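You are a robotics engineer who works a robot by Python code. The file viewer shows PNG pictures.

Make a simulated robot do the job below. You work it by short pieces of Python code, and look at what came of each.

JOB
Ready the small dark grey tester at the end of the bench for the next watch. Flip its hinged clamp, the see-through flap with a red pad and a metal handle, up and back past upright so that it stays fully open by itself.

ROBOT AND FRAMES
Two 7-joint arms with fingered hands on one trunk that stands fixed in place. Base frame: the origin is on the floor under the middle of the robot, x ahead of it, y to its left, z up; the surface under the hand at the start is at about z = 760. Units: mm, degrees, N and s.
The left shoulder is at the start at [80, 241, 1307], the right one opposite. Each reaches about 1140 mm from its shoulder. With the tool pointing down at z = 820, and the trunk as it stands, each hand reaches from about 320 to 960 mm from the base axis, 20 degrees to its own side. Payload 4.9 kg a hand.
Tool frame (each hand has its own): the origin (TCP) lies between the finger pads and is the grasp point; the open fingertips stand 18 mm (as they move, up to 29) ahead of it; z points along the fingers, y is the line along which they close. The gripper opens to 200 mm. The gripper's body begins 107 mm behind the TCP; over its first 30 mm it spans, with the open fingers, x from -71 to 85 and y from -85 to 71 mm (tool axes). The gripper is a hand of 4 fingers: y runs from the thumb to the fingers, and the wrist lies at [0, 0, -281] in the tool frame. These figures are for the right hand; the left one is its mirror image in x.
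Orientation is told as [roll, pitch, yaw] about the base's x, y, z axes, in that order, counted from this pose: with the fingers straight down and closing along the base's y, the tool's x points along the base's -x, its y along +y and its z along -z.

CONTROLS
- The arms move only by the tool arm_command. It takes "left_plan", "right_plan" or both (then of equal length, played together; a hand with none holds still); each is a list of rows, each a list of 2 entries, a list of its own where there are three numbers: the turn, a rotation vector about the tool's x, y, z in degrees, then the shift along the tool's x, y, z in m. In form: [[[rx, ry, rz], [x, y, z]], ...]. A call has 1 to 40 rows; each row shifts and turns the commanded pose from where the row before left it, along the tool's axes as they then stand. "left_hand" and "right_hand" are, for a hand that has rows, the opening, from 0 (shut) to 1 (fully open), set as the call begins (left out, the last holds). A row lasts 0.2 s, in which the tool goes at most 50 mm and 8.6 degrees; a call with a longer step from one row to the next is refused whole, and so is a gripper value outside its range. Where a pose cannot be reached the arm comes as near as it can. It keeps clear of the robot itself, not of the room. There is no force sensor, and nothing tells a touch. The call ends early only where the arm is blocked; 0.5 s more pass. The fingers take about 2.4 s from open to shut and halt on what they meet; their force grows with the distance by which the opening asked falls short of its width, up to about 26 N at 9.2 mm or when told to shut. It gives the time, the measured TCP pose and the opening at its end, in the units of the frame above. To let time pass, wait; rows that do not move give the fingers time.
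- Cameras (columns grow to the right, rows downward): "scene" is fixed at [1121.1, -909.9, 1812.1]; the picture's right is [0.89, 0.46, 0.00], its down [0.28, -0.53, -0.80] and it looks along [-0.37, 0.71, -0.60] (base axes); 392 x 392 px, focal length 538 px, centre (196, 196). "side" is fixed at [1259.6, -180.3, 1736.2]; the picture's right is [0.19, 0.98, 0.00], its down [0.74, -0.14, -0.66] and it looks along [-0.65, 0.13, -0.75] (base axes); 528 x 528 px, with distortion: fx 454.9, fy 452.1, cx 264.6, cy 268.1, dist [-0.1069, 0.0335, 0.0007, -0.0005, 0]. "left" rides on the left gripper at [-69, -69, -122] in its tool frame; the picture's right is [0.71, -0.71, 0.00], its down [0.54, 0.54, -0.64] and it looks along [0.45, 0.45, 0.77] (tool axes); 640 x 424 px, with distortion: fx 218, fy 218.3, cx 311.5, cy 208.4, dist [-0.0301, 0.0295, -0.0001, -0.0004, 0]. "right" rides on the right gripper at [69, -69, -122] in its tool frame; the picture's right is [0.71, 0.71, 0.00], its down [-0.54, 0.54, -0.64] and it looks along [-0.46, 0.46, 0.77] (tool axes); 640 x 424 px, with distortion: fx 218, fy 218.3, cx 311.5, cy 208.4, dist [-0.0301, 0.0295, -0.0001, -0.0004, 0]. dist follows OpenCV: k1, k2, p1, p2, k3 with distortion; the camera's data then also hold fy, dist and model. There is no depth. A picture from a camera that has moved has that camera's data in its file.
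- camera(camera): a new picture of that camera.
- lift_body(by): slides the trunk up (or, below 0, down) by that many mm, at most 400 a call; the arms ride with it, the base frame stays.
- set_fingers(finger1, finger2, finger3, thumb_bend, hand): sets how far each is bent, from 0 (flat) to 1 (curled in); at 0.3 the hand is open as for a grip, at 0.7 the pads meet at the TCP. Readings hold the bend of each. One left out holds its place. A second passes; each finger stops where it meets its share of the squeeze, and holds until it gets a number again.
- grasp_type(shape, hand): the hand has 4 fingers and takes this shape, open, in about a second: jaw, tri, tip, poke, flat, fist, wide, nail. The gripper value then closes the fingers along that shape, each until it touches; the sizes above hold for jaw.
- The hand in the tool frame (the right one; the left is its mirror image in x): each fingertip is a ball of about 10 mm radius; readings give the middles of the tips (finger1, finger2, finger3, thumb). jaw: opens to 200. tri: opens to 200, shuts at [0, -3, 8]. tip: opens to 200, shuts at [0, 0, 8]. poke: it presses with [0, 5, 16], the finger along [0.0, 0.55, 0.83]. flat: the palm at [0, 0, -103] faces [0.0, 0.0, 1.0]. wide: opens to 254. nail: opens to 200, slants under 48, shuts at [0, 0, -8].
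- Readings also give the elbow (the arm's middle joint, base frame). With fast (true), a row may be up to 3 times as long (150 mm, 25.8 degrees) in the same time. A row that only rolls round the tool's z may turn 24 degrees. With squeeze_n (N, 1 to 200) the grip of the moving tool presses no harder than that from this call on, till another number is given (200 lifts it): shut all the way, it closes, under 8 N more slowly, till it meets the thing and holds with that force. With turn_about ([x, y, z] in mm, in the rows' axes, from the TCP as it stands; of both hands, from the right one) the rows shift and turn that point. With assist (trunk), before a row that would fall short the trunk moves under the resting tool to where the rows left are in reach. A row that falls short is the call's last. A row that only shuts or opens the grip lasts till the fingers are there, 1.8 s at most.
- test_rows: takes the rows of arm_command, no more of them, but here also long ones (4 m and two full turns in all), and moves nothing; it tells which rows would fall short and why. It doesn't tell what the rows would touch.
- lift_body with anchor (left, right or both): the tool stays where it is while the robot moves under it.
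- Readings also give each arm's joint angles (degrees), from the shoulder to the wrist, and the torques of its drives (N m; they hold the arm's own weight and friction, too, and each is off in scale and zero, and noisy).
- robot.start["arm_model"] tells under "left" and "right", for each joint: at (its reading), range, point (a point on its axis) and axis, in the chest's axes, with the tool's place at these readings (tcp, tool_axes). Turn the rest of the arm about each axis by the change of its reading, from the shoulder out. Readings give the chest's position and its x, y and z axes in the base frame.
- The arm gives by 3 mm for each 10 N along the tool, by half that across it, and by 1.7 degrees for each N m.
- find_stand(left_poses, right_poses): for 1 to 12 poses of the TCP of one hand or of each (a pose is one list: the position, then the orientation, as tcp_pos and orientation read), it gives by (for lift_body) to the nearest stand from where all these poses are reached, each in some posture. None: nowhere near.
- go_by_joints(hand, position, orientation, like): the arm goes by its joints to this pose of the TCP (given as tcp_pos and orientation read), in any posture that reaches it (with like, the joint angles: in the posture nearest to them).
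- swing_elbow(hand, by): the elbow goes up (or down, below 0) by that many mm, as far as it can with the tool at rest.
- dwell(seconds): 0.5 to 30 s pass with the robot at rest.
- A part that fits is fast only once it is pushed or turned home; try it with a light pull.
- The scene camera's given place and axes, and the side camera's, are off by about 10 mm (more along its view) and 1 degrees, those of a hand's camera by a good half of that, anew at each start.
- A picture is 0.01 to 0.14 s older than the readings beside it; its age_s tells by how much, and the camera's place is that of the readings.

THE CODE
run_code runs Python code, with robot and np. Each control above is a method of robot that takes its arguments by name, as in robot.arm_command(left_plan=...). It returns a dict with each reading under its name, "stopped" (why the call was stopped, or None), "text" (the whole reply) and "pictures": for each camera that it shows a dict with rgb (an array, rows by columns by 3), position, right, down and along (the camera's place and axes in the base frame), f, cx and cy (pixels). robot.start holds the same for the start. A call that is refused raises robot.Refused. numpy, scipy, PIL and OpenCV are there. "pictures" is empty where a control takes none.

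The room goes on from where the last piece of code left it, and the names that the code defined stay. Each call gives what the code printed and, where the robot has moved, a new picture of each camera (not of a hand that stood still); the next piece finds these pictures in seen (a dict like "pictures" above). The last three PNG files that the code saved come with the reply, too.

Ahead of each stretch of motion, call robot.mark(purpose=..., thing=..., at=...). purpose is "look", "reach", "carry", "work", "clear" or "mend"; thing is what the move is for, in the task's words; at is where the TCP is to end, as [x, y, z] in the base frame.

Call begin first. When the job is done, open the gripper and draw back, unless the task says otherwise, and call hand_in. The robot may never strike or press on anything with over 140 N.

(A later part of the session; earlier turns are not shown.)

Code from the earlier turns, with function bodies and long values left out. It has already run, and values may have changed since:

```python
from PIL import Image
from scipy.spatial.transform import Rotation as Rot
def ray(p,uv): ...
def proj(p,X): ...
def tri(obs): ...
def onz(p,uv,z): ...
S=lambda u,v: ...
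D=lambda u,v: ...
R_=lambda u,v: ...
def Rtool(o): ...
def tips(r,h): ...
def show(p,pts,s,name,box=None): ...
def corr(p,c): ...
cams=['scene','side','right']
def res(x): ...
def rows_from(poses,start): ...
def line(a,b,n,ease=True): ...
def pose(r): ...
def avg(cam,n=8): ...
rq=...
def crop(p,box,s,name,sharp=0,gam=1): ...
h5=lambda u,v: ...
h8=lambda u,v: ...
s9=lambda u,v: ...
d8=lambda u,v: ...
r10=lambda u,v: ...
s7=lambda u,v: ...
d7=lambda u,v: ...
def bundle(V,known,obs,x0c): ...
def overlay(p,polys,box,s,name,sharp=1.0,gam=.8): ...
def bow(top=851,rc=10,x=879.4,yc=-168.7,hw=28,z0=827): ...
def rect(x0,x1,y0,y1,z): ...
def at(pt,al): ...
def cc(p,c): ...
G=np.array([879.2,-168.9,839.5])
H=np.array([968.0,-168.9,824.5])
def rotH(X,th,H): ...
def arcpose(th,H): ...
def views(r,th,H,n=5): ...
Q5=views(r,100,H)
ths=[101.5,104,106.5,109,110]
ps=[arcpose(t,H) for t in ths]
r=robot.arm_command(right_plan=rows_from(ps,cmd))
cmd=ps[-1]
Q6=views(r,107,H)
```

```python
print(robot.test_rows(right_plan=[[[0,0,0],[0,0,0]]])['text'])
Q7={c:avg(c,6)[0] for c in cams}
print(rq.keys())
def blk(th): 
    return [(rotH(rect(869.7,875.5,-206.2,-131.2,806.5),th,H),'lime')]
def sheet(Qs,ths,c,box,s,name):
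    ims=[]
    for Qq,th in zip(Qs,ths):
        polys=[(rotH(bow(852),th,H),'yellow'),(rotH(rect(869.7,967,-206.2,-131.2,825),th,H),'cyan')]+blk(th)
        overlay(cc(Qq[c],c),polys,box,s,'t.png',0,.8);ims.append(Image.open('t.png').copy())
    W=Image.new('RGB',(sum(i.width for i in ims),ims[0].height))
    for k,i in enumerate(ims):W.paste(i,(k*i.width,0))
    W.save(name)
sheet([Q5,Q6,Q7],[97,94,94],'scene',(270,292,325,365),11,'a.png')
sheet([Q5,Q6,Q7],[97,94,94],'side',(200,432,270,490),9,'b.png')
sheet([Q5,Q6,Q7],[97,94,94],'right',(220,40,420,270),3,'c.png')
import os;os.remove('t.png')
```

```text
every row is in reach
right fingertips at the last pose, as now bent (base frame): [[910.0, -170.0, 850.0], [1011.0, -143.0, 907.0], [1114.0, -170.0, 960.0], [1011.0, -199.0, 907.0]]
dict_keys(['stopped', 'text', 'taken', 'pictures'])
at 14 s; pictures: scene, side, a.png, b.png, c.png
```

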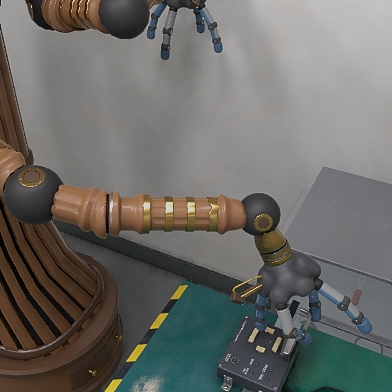

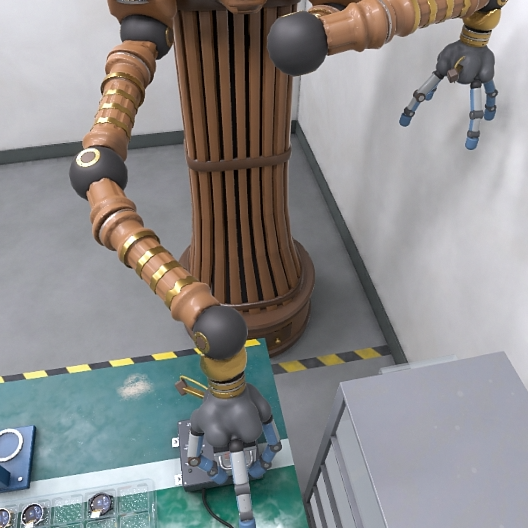

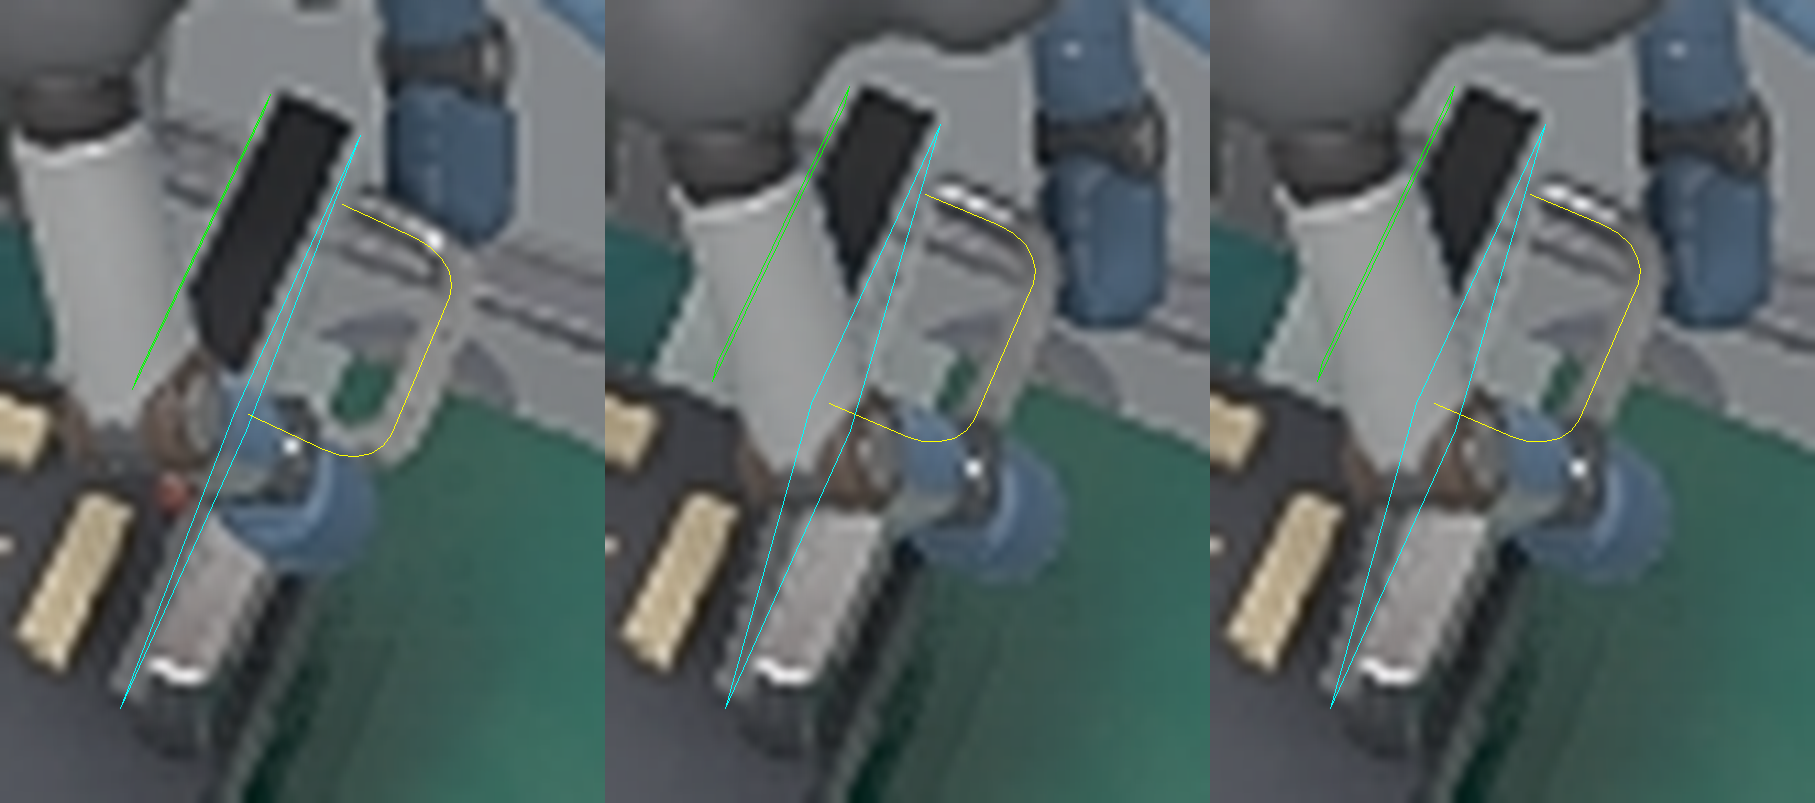

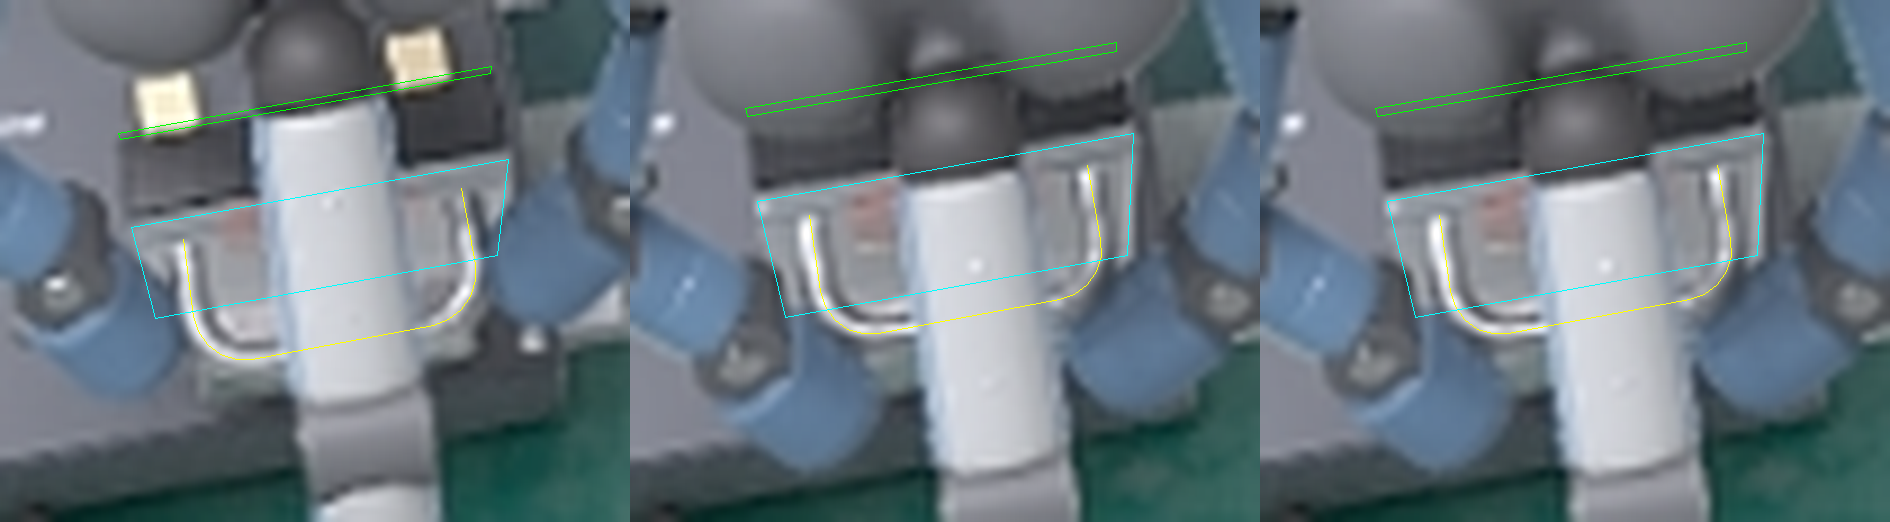

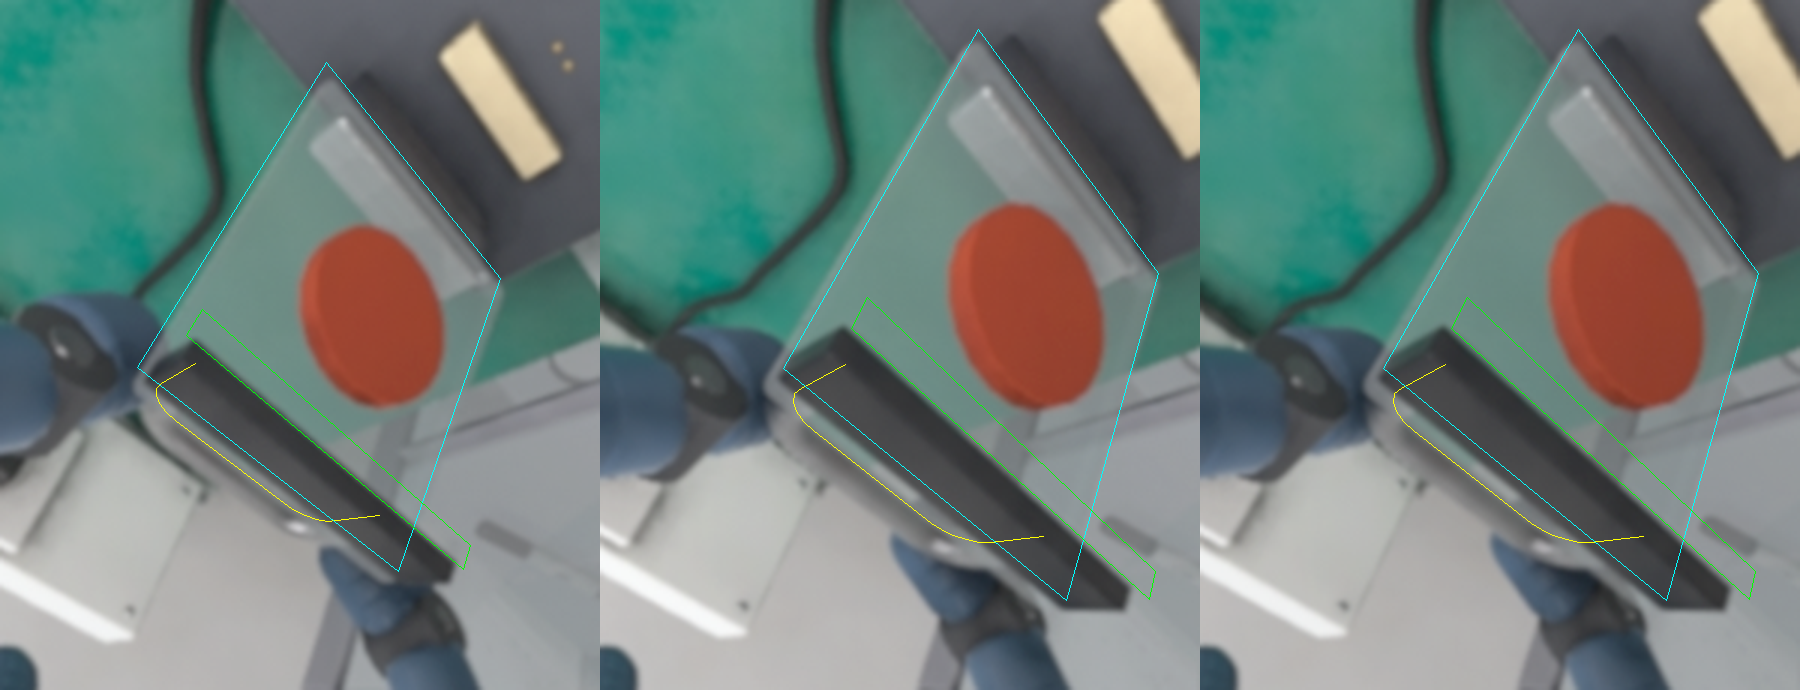

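```python
robot.mark(purpose='mend',thing='hinged clamp of the tester',at=cmd[0].round(1).tolist())
r=robot.set_fingers(finger1=0.58,finger2=0.46,thumb_bend=0.46,hand='right');r8=r
print(r['text']);print(tips(r,'right').round(1))
Q8=views(r,100,H)
```

```text
t: 15.7
left_tcp_pos: [397.9, 438.0, 1196.4]
left_orientation: [0.1, 0.1, 0.0]
left_finger_gap: 199.8
left_shape: jaw
left_bend: [0.3, 0.3, 0.3, 0.3]
left_fingertips: [[-109.6, 0.2, 7.8], [0.4, 110.2, 7.7], [109.7, 0.0, 8.0], [-0.6, -109.6, 8.3]]
left_joint angles: [-33.3, 102.1, 67.8, 135.2, -114.2, -96.4, -15.7]
left_joint torques: [-0.14, 22.37, -12.67, -6.87, 0.3, -0.01, 0.07]
left_elbow: [466.3, 35.6, 1415.0]
right_tcp_pos: [1009.1, -168.4, 910.6]
right_orientation: [-0.2, -28.1, 0.0]
right_finger_gap: 94.5
right_shape: fingers
right_bend: [0.34, 0.6, 0.26, 0.55]
right_fingertips: [[98.4, -0.2, 12.6], [-0.6, 36.2, 6.3], [-115.1, -0.3, 5.8], [0.9, -48.8, 8.1]]
right_joint angles: [20.4, 76.8, -86.2, 52.9, 60.1, -61.8, -52.3]
right_joint torques: [-1.79, 38.85, 12.53, 4.7, -0.26, 0.92, -0.01]
right_elbow: [504.2, -352.3, 1205.9]
trunk travel left (down, up): [-325.0, 515.0]
chest position: [6.4, -0.5, 1307.4]
chest axes: [[1.0, 0.0, -0.0054], [0.0, 1.0, 0.0004], [0.0054, -0.0004, 1.0]]
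[[ 928.2 -168.6  853.1]
 [1012.7 -132.2  905.2]
 [1113.4 -168.7  959.7]
 [1012.  -217.2  903.2]]
at 16 s; pictures: scene, right, side, a.png, b.png, c.png
```

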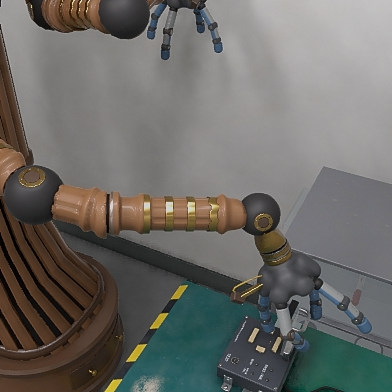

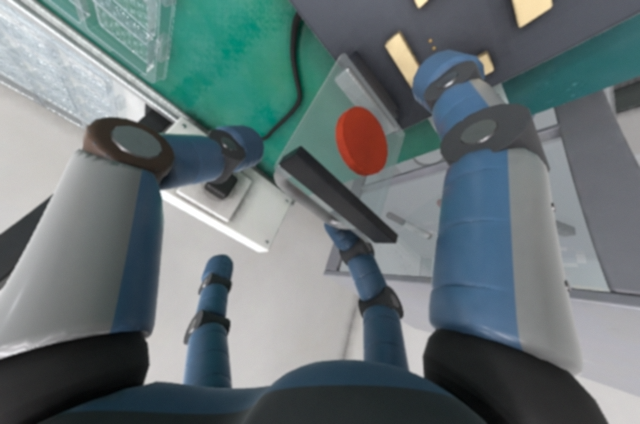

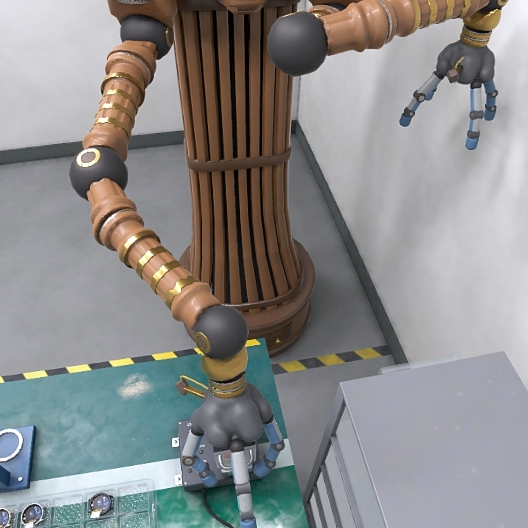

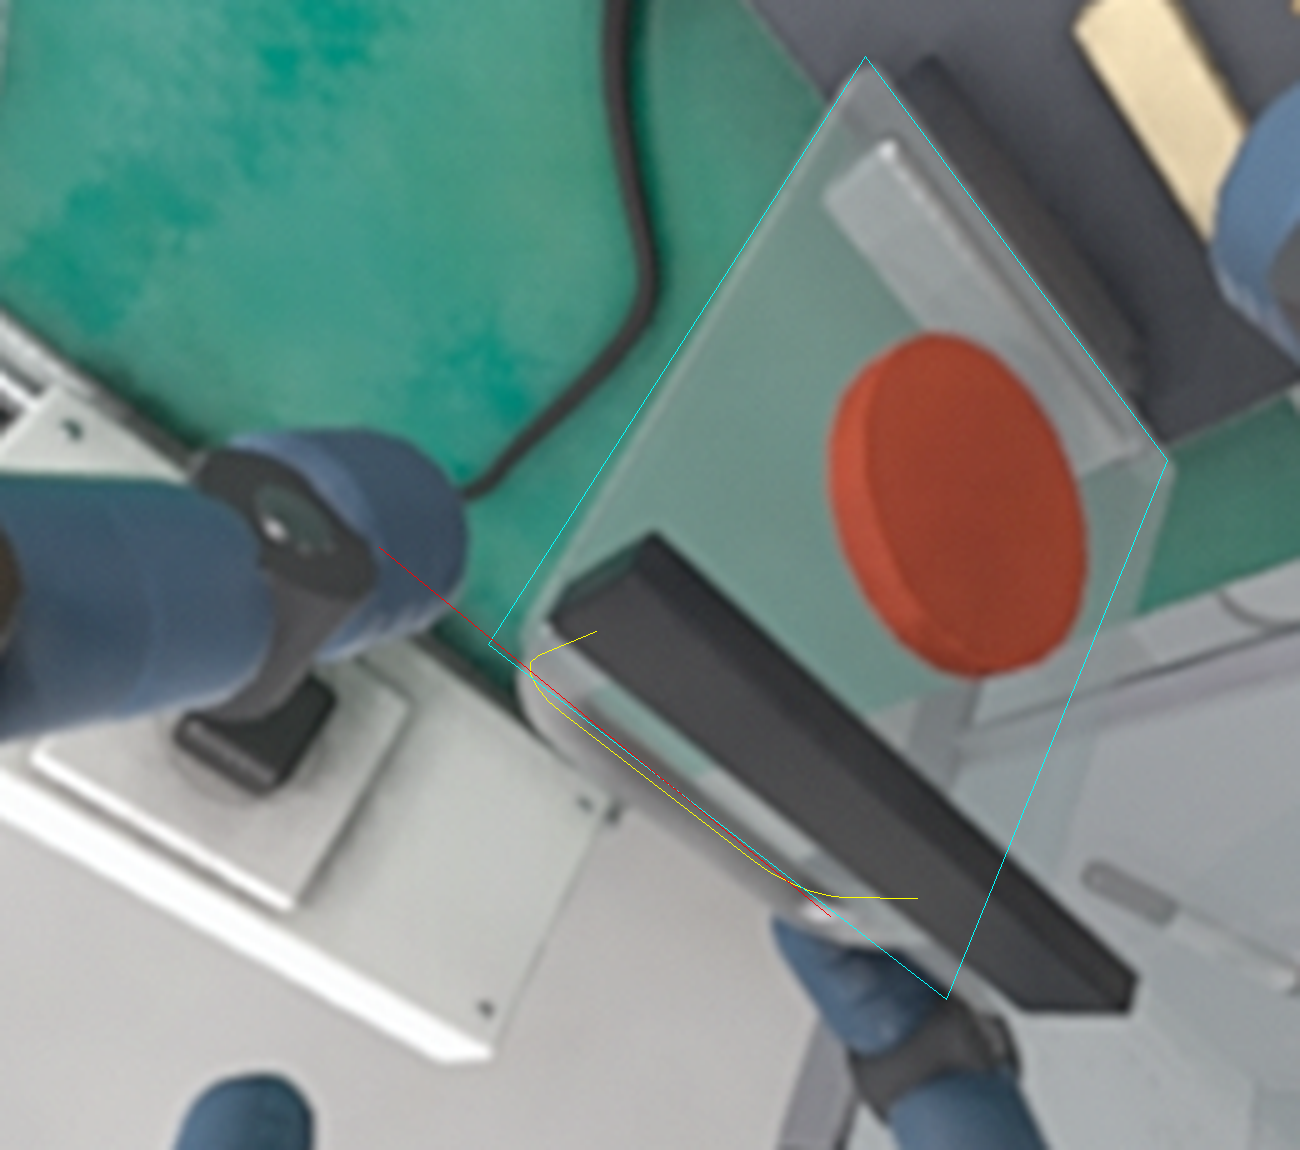

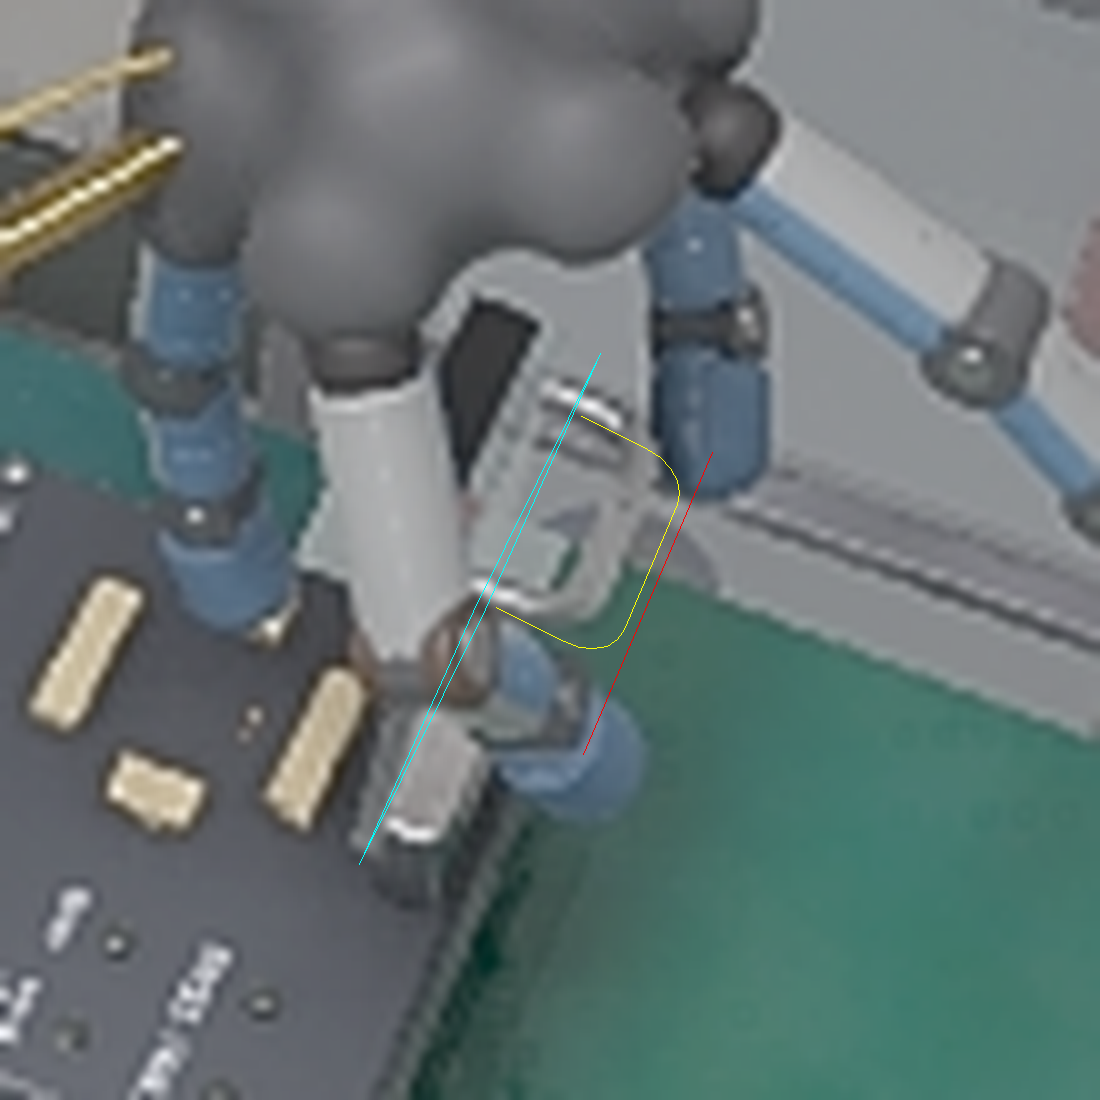

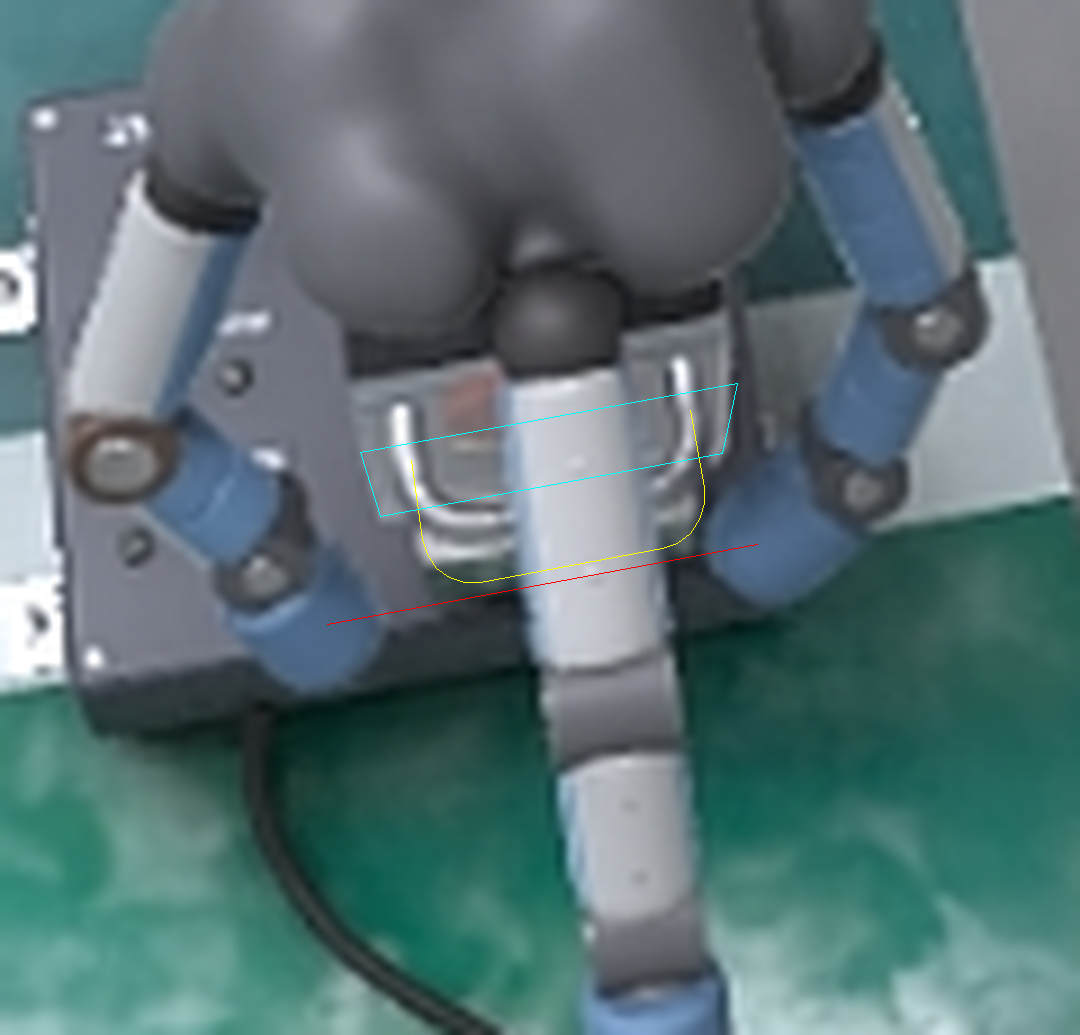

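```python
r=robot.dwell(seconds=1.2);r9=r
print(r['text']);print(tips(r,'right').round(1))
Q9=views(r,97,H)
```

```text
t: 16.9
left_tcp_pos: [397.9, 437.9, 1196.4]
left_orientation: [0.1, 0.1, 0.0]
left_finger_gap: 199.8
left_shape: jaw
left_bend: [0.3, 0.3, 0.3, 0.3]
left_fingertips: [[-109.6, 0.2, 7.8], [0.4, 110.2, 7.7], [109.7, 0.0, 8.0], [-0.6, -109.6, 8.3]]
left_joint angles: [-33.3, 102.1, 67.8, 135.2, -114.2, -96.4, -15.7]
left_joint torques: [-0.31, 22.15, -12.73, -6.77, 0.3, 0.09, 0.06]
left_elbow: [466.3, 35.6, 1415.0]
right_tcp_pos: [1009.1, -168.4, 910.6]
right_orientation: [-0.2, -28.1, 0.0]
right_finger_gap: 89.4
right_shape: fingers
right_bend: [0.42, 0.54, 0.26, 0.46]
right_fingertips: [[76.7, -0.9, 17.0], [-0.8, 48.9, 9.0], [-115.1, -0.3, 5.8], [0.3, -69.6, 7.5]]
right_joint angles: [20.4, 76.8, -86.2, 52.9, 60.1, -61.8, -52.3]
right_joint torques: [-1.13, 38.12, 13.89, 5.05, -0.02, 0.73, -0.12]
right_elbow: [502.1, -355.4, 1205.3]
trunk travel left (down, up): [-325.0, 515.0]
chest position: [6.5, -0.5, 1307.4]
chest axes: [[1.0, 0.0, -0.0054], [0.0, 1.0, 0.0004], [0.0054, -0.0004, 1.0]]
[[ 949.4 -169.4  859.5]
 [1014.1 -119.5  902.9]
 [1113.4 -168.7  959.7]
 [1012.3 -238.   904.1]]
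at 17 s; pictures: scene, right, side, a.png, b.png, c.png
```

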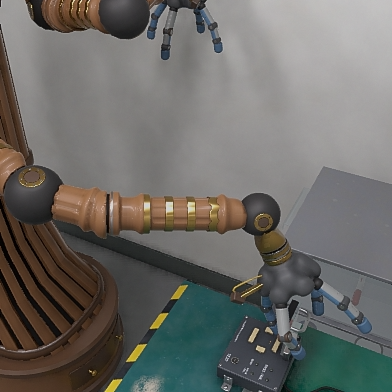

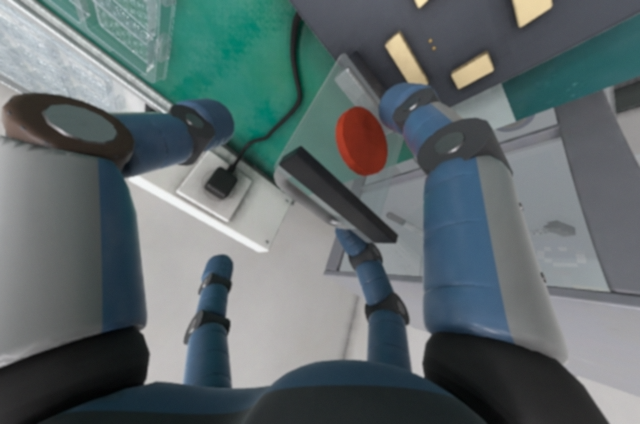

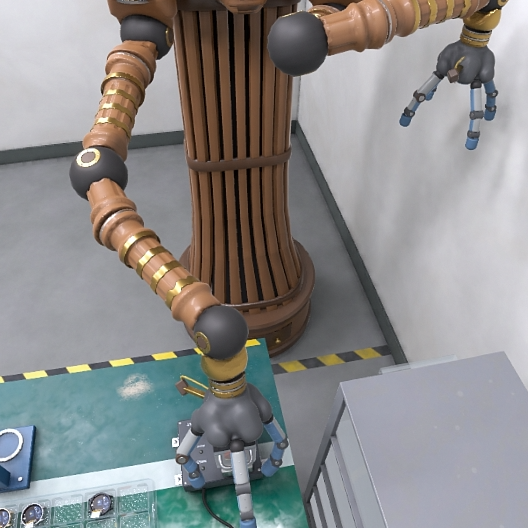

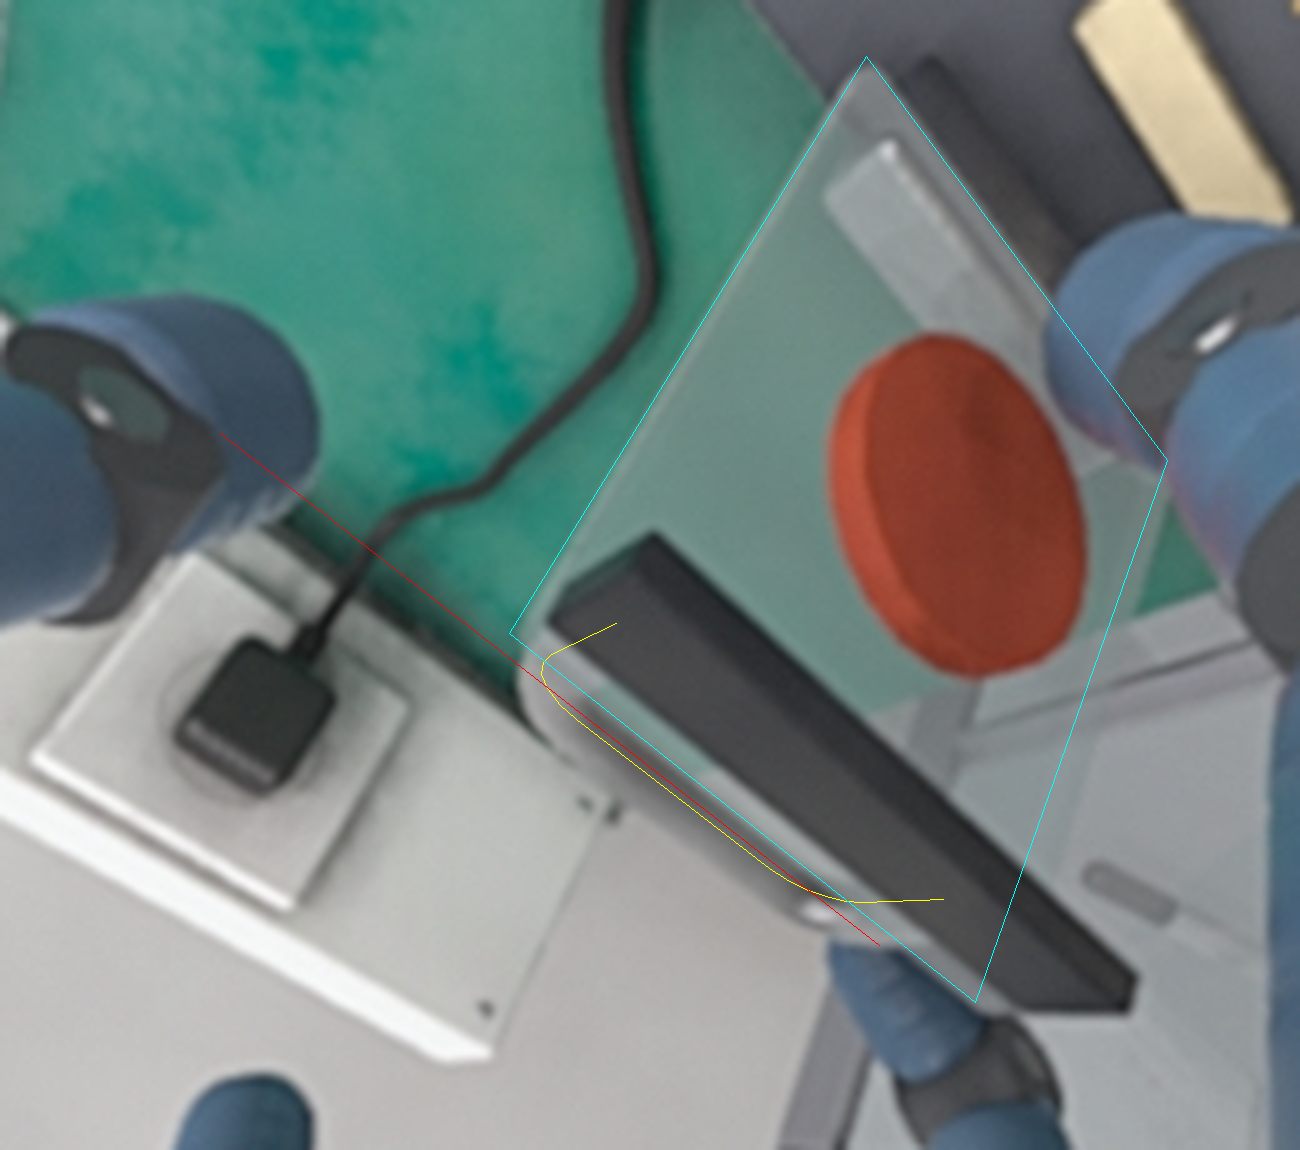

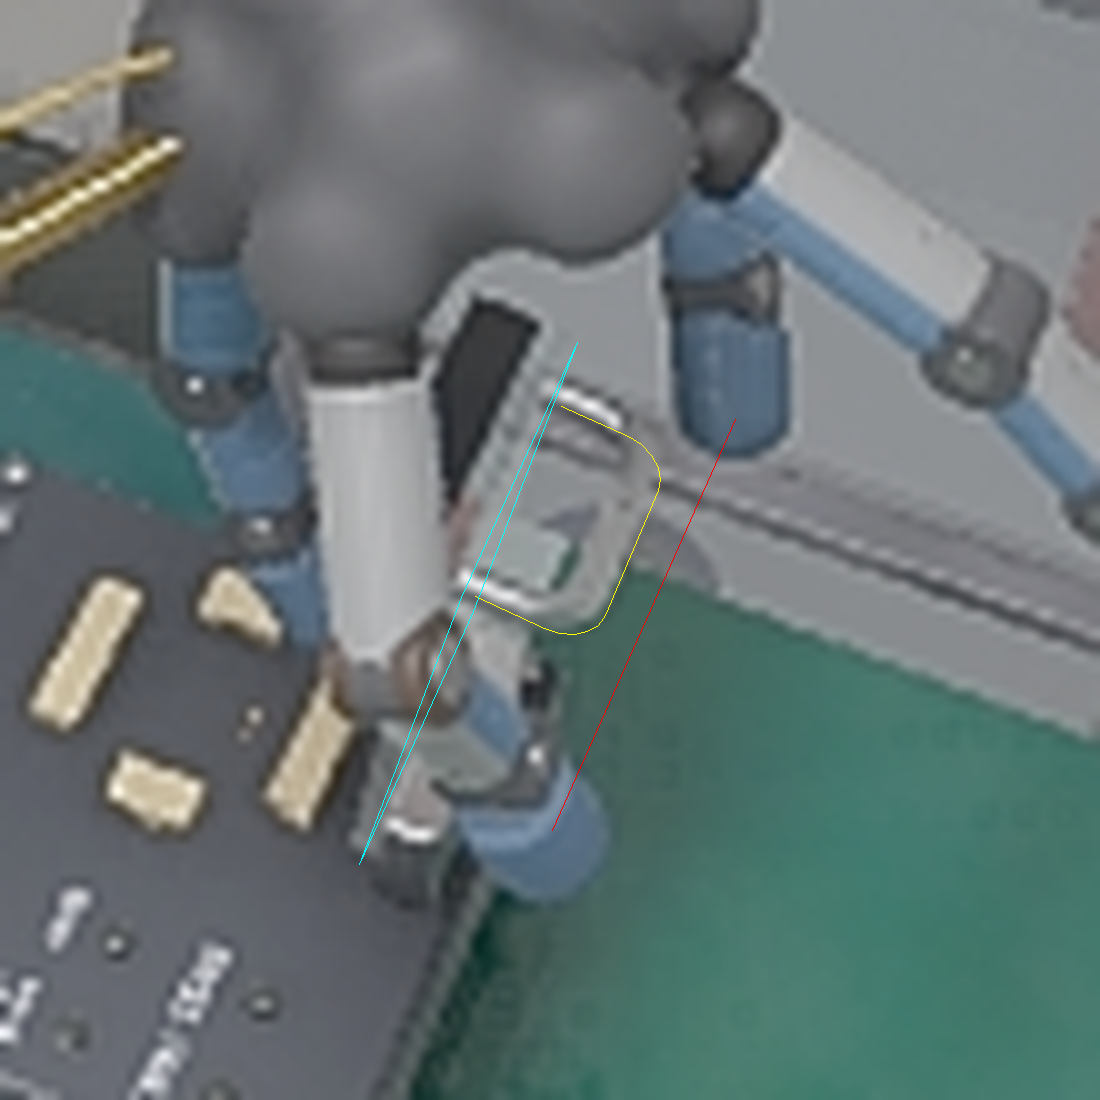

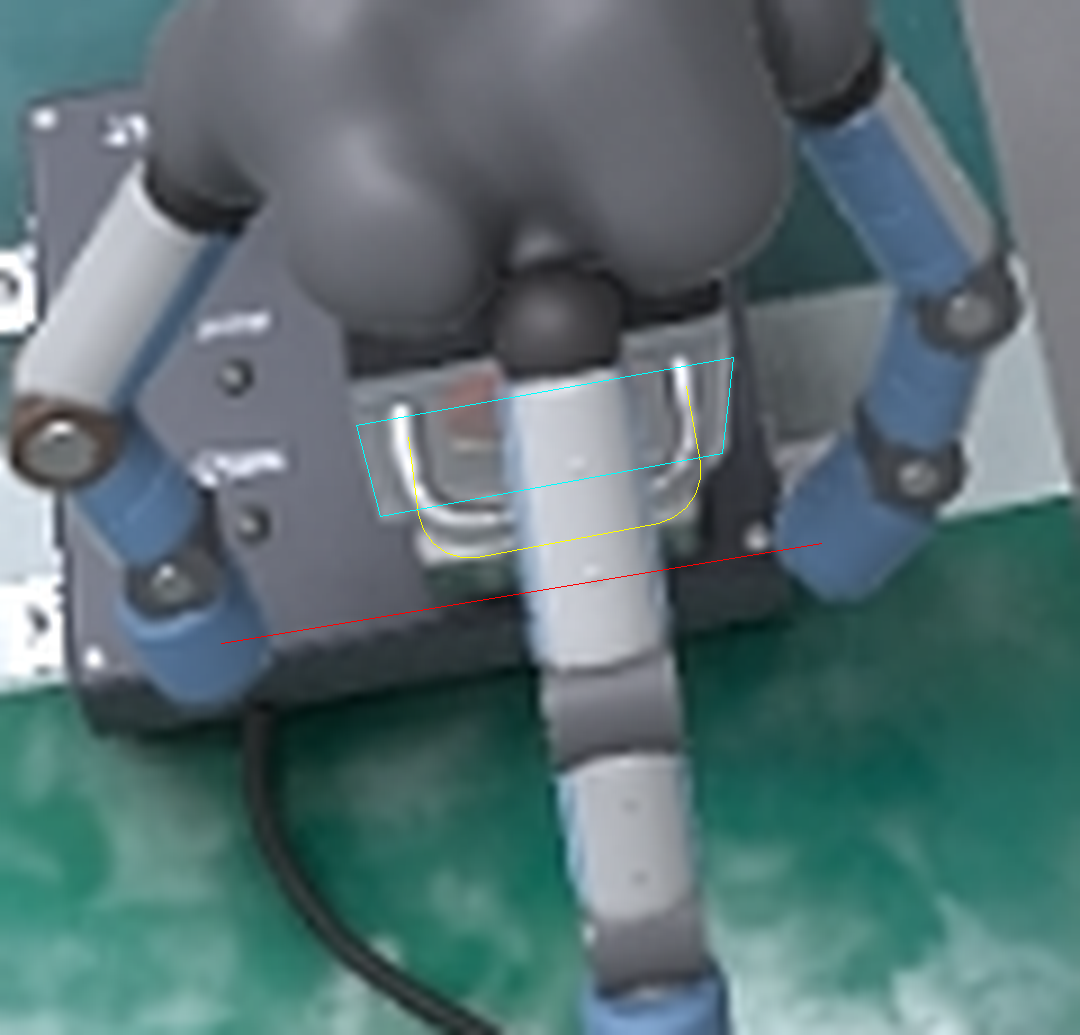

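```python
robot.mark(purpose='work',thing='hinged clamp of the tester',at=cmd[0].round(1).tolist())
r=robot.dwell(seconds=2.4);r10_=r
print(r['text']);print(tips(r,'right').round(1))
Q10=views(r,100,H)
```

```text
t: 19.3
left_tcp_pos: [397.9, 437.9, 1196.4]
left_orientation: [0.1, 0.1, 0.0]
left_finger_gap: 199.8
left_shape: jaw
left_bend: [0.3, 0.3, 0.3, 0.3]
left_fingertips: [[-109.6, 0.2, 7.8], [0.4, 110.2, 7.7], [109.7, 0.0, 8.0], [-0.6, -109.6, 8.3]]
left_joint angles: [-33.3, 102.1, 67.8, 135.2, -114.2, -96.4, -15.6]
left_joint torques: [0.16, 22.37, -12.74, -6.58, 0.31, 0.06, 0.13]
left_elbow: [466.3, 35.6, 1415.0]
right_tcp_pos: [1008.9, -168.4, 910.5]
right_orientation: [-0.3, -28.0, 0.0]
right_finger_gap: 82.3
right_shape: fingers
right_bend: [0.46, 0.46, 0.26, 0.45]
right_fingertips: [[68.0, 0.0, 16.4], [-0.3, 69.5, 8.2], [-115.1, -0.3, 5.8], [0.3, -69.6, 7.5]]
right_joint angles: [20.4, 76.8, -86.2, 52.9, 60.1, -61.8, -52.4]
right_joint torques: [-0.8, 40.09, 13.18, 3.89, -0.48, 1.07, -0.28]
right_elbow: [501.7, -354.8, 1207.7]
trunk travel left (down, up): [-325.0, 515.0]
chest position: [6.4, -0.5, 1307.4]
chest axes: [[1.0, 0.0, -0.0054], [0.0, 1.0, 0.0004], [0.0054, -0.0004, 1.0]]
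[[ 956.6 -168.5  864.1]
 [1013.2  -98.9  903.1]
 [1113.2 -168.7  959.4]
 [1012.  -238.   904.1]]
at 19 s; pictures: scene, right, side, a.png, b.png, c.png
```

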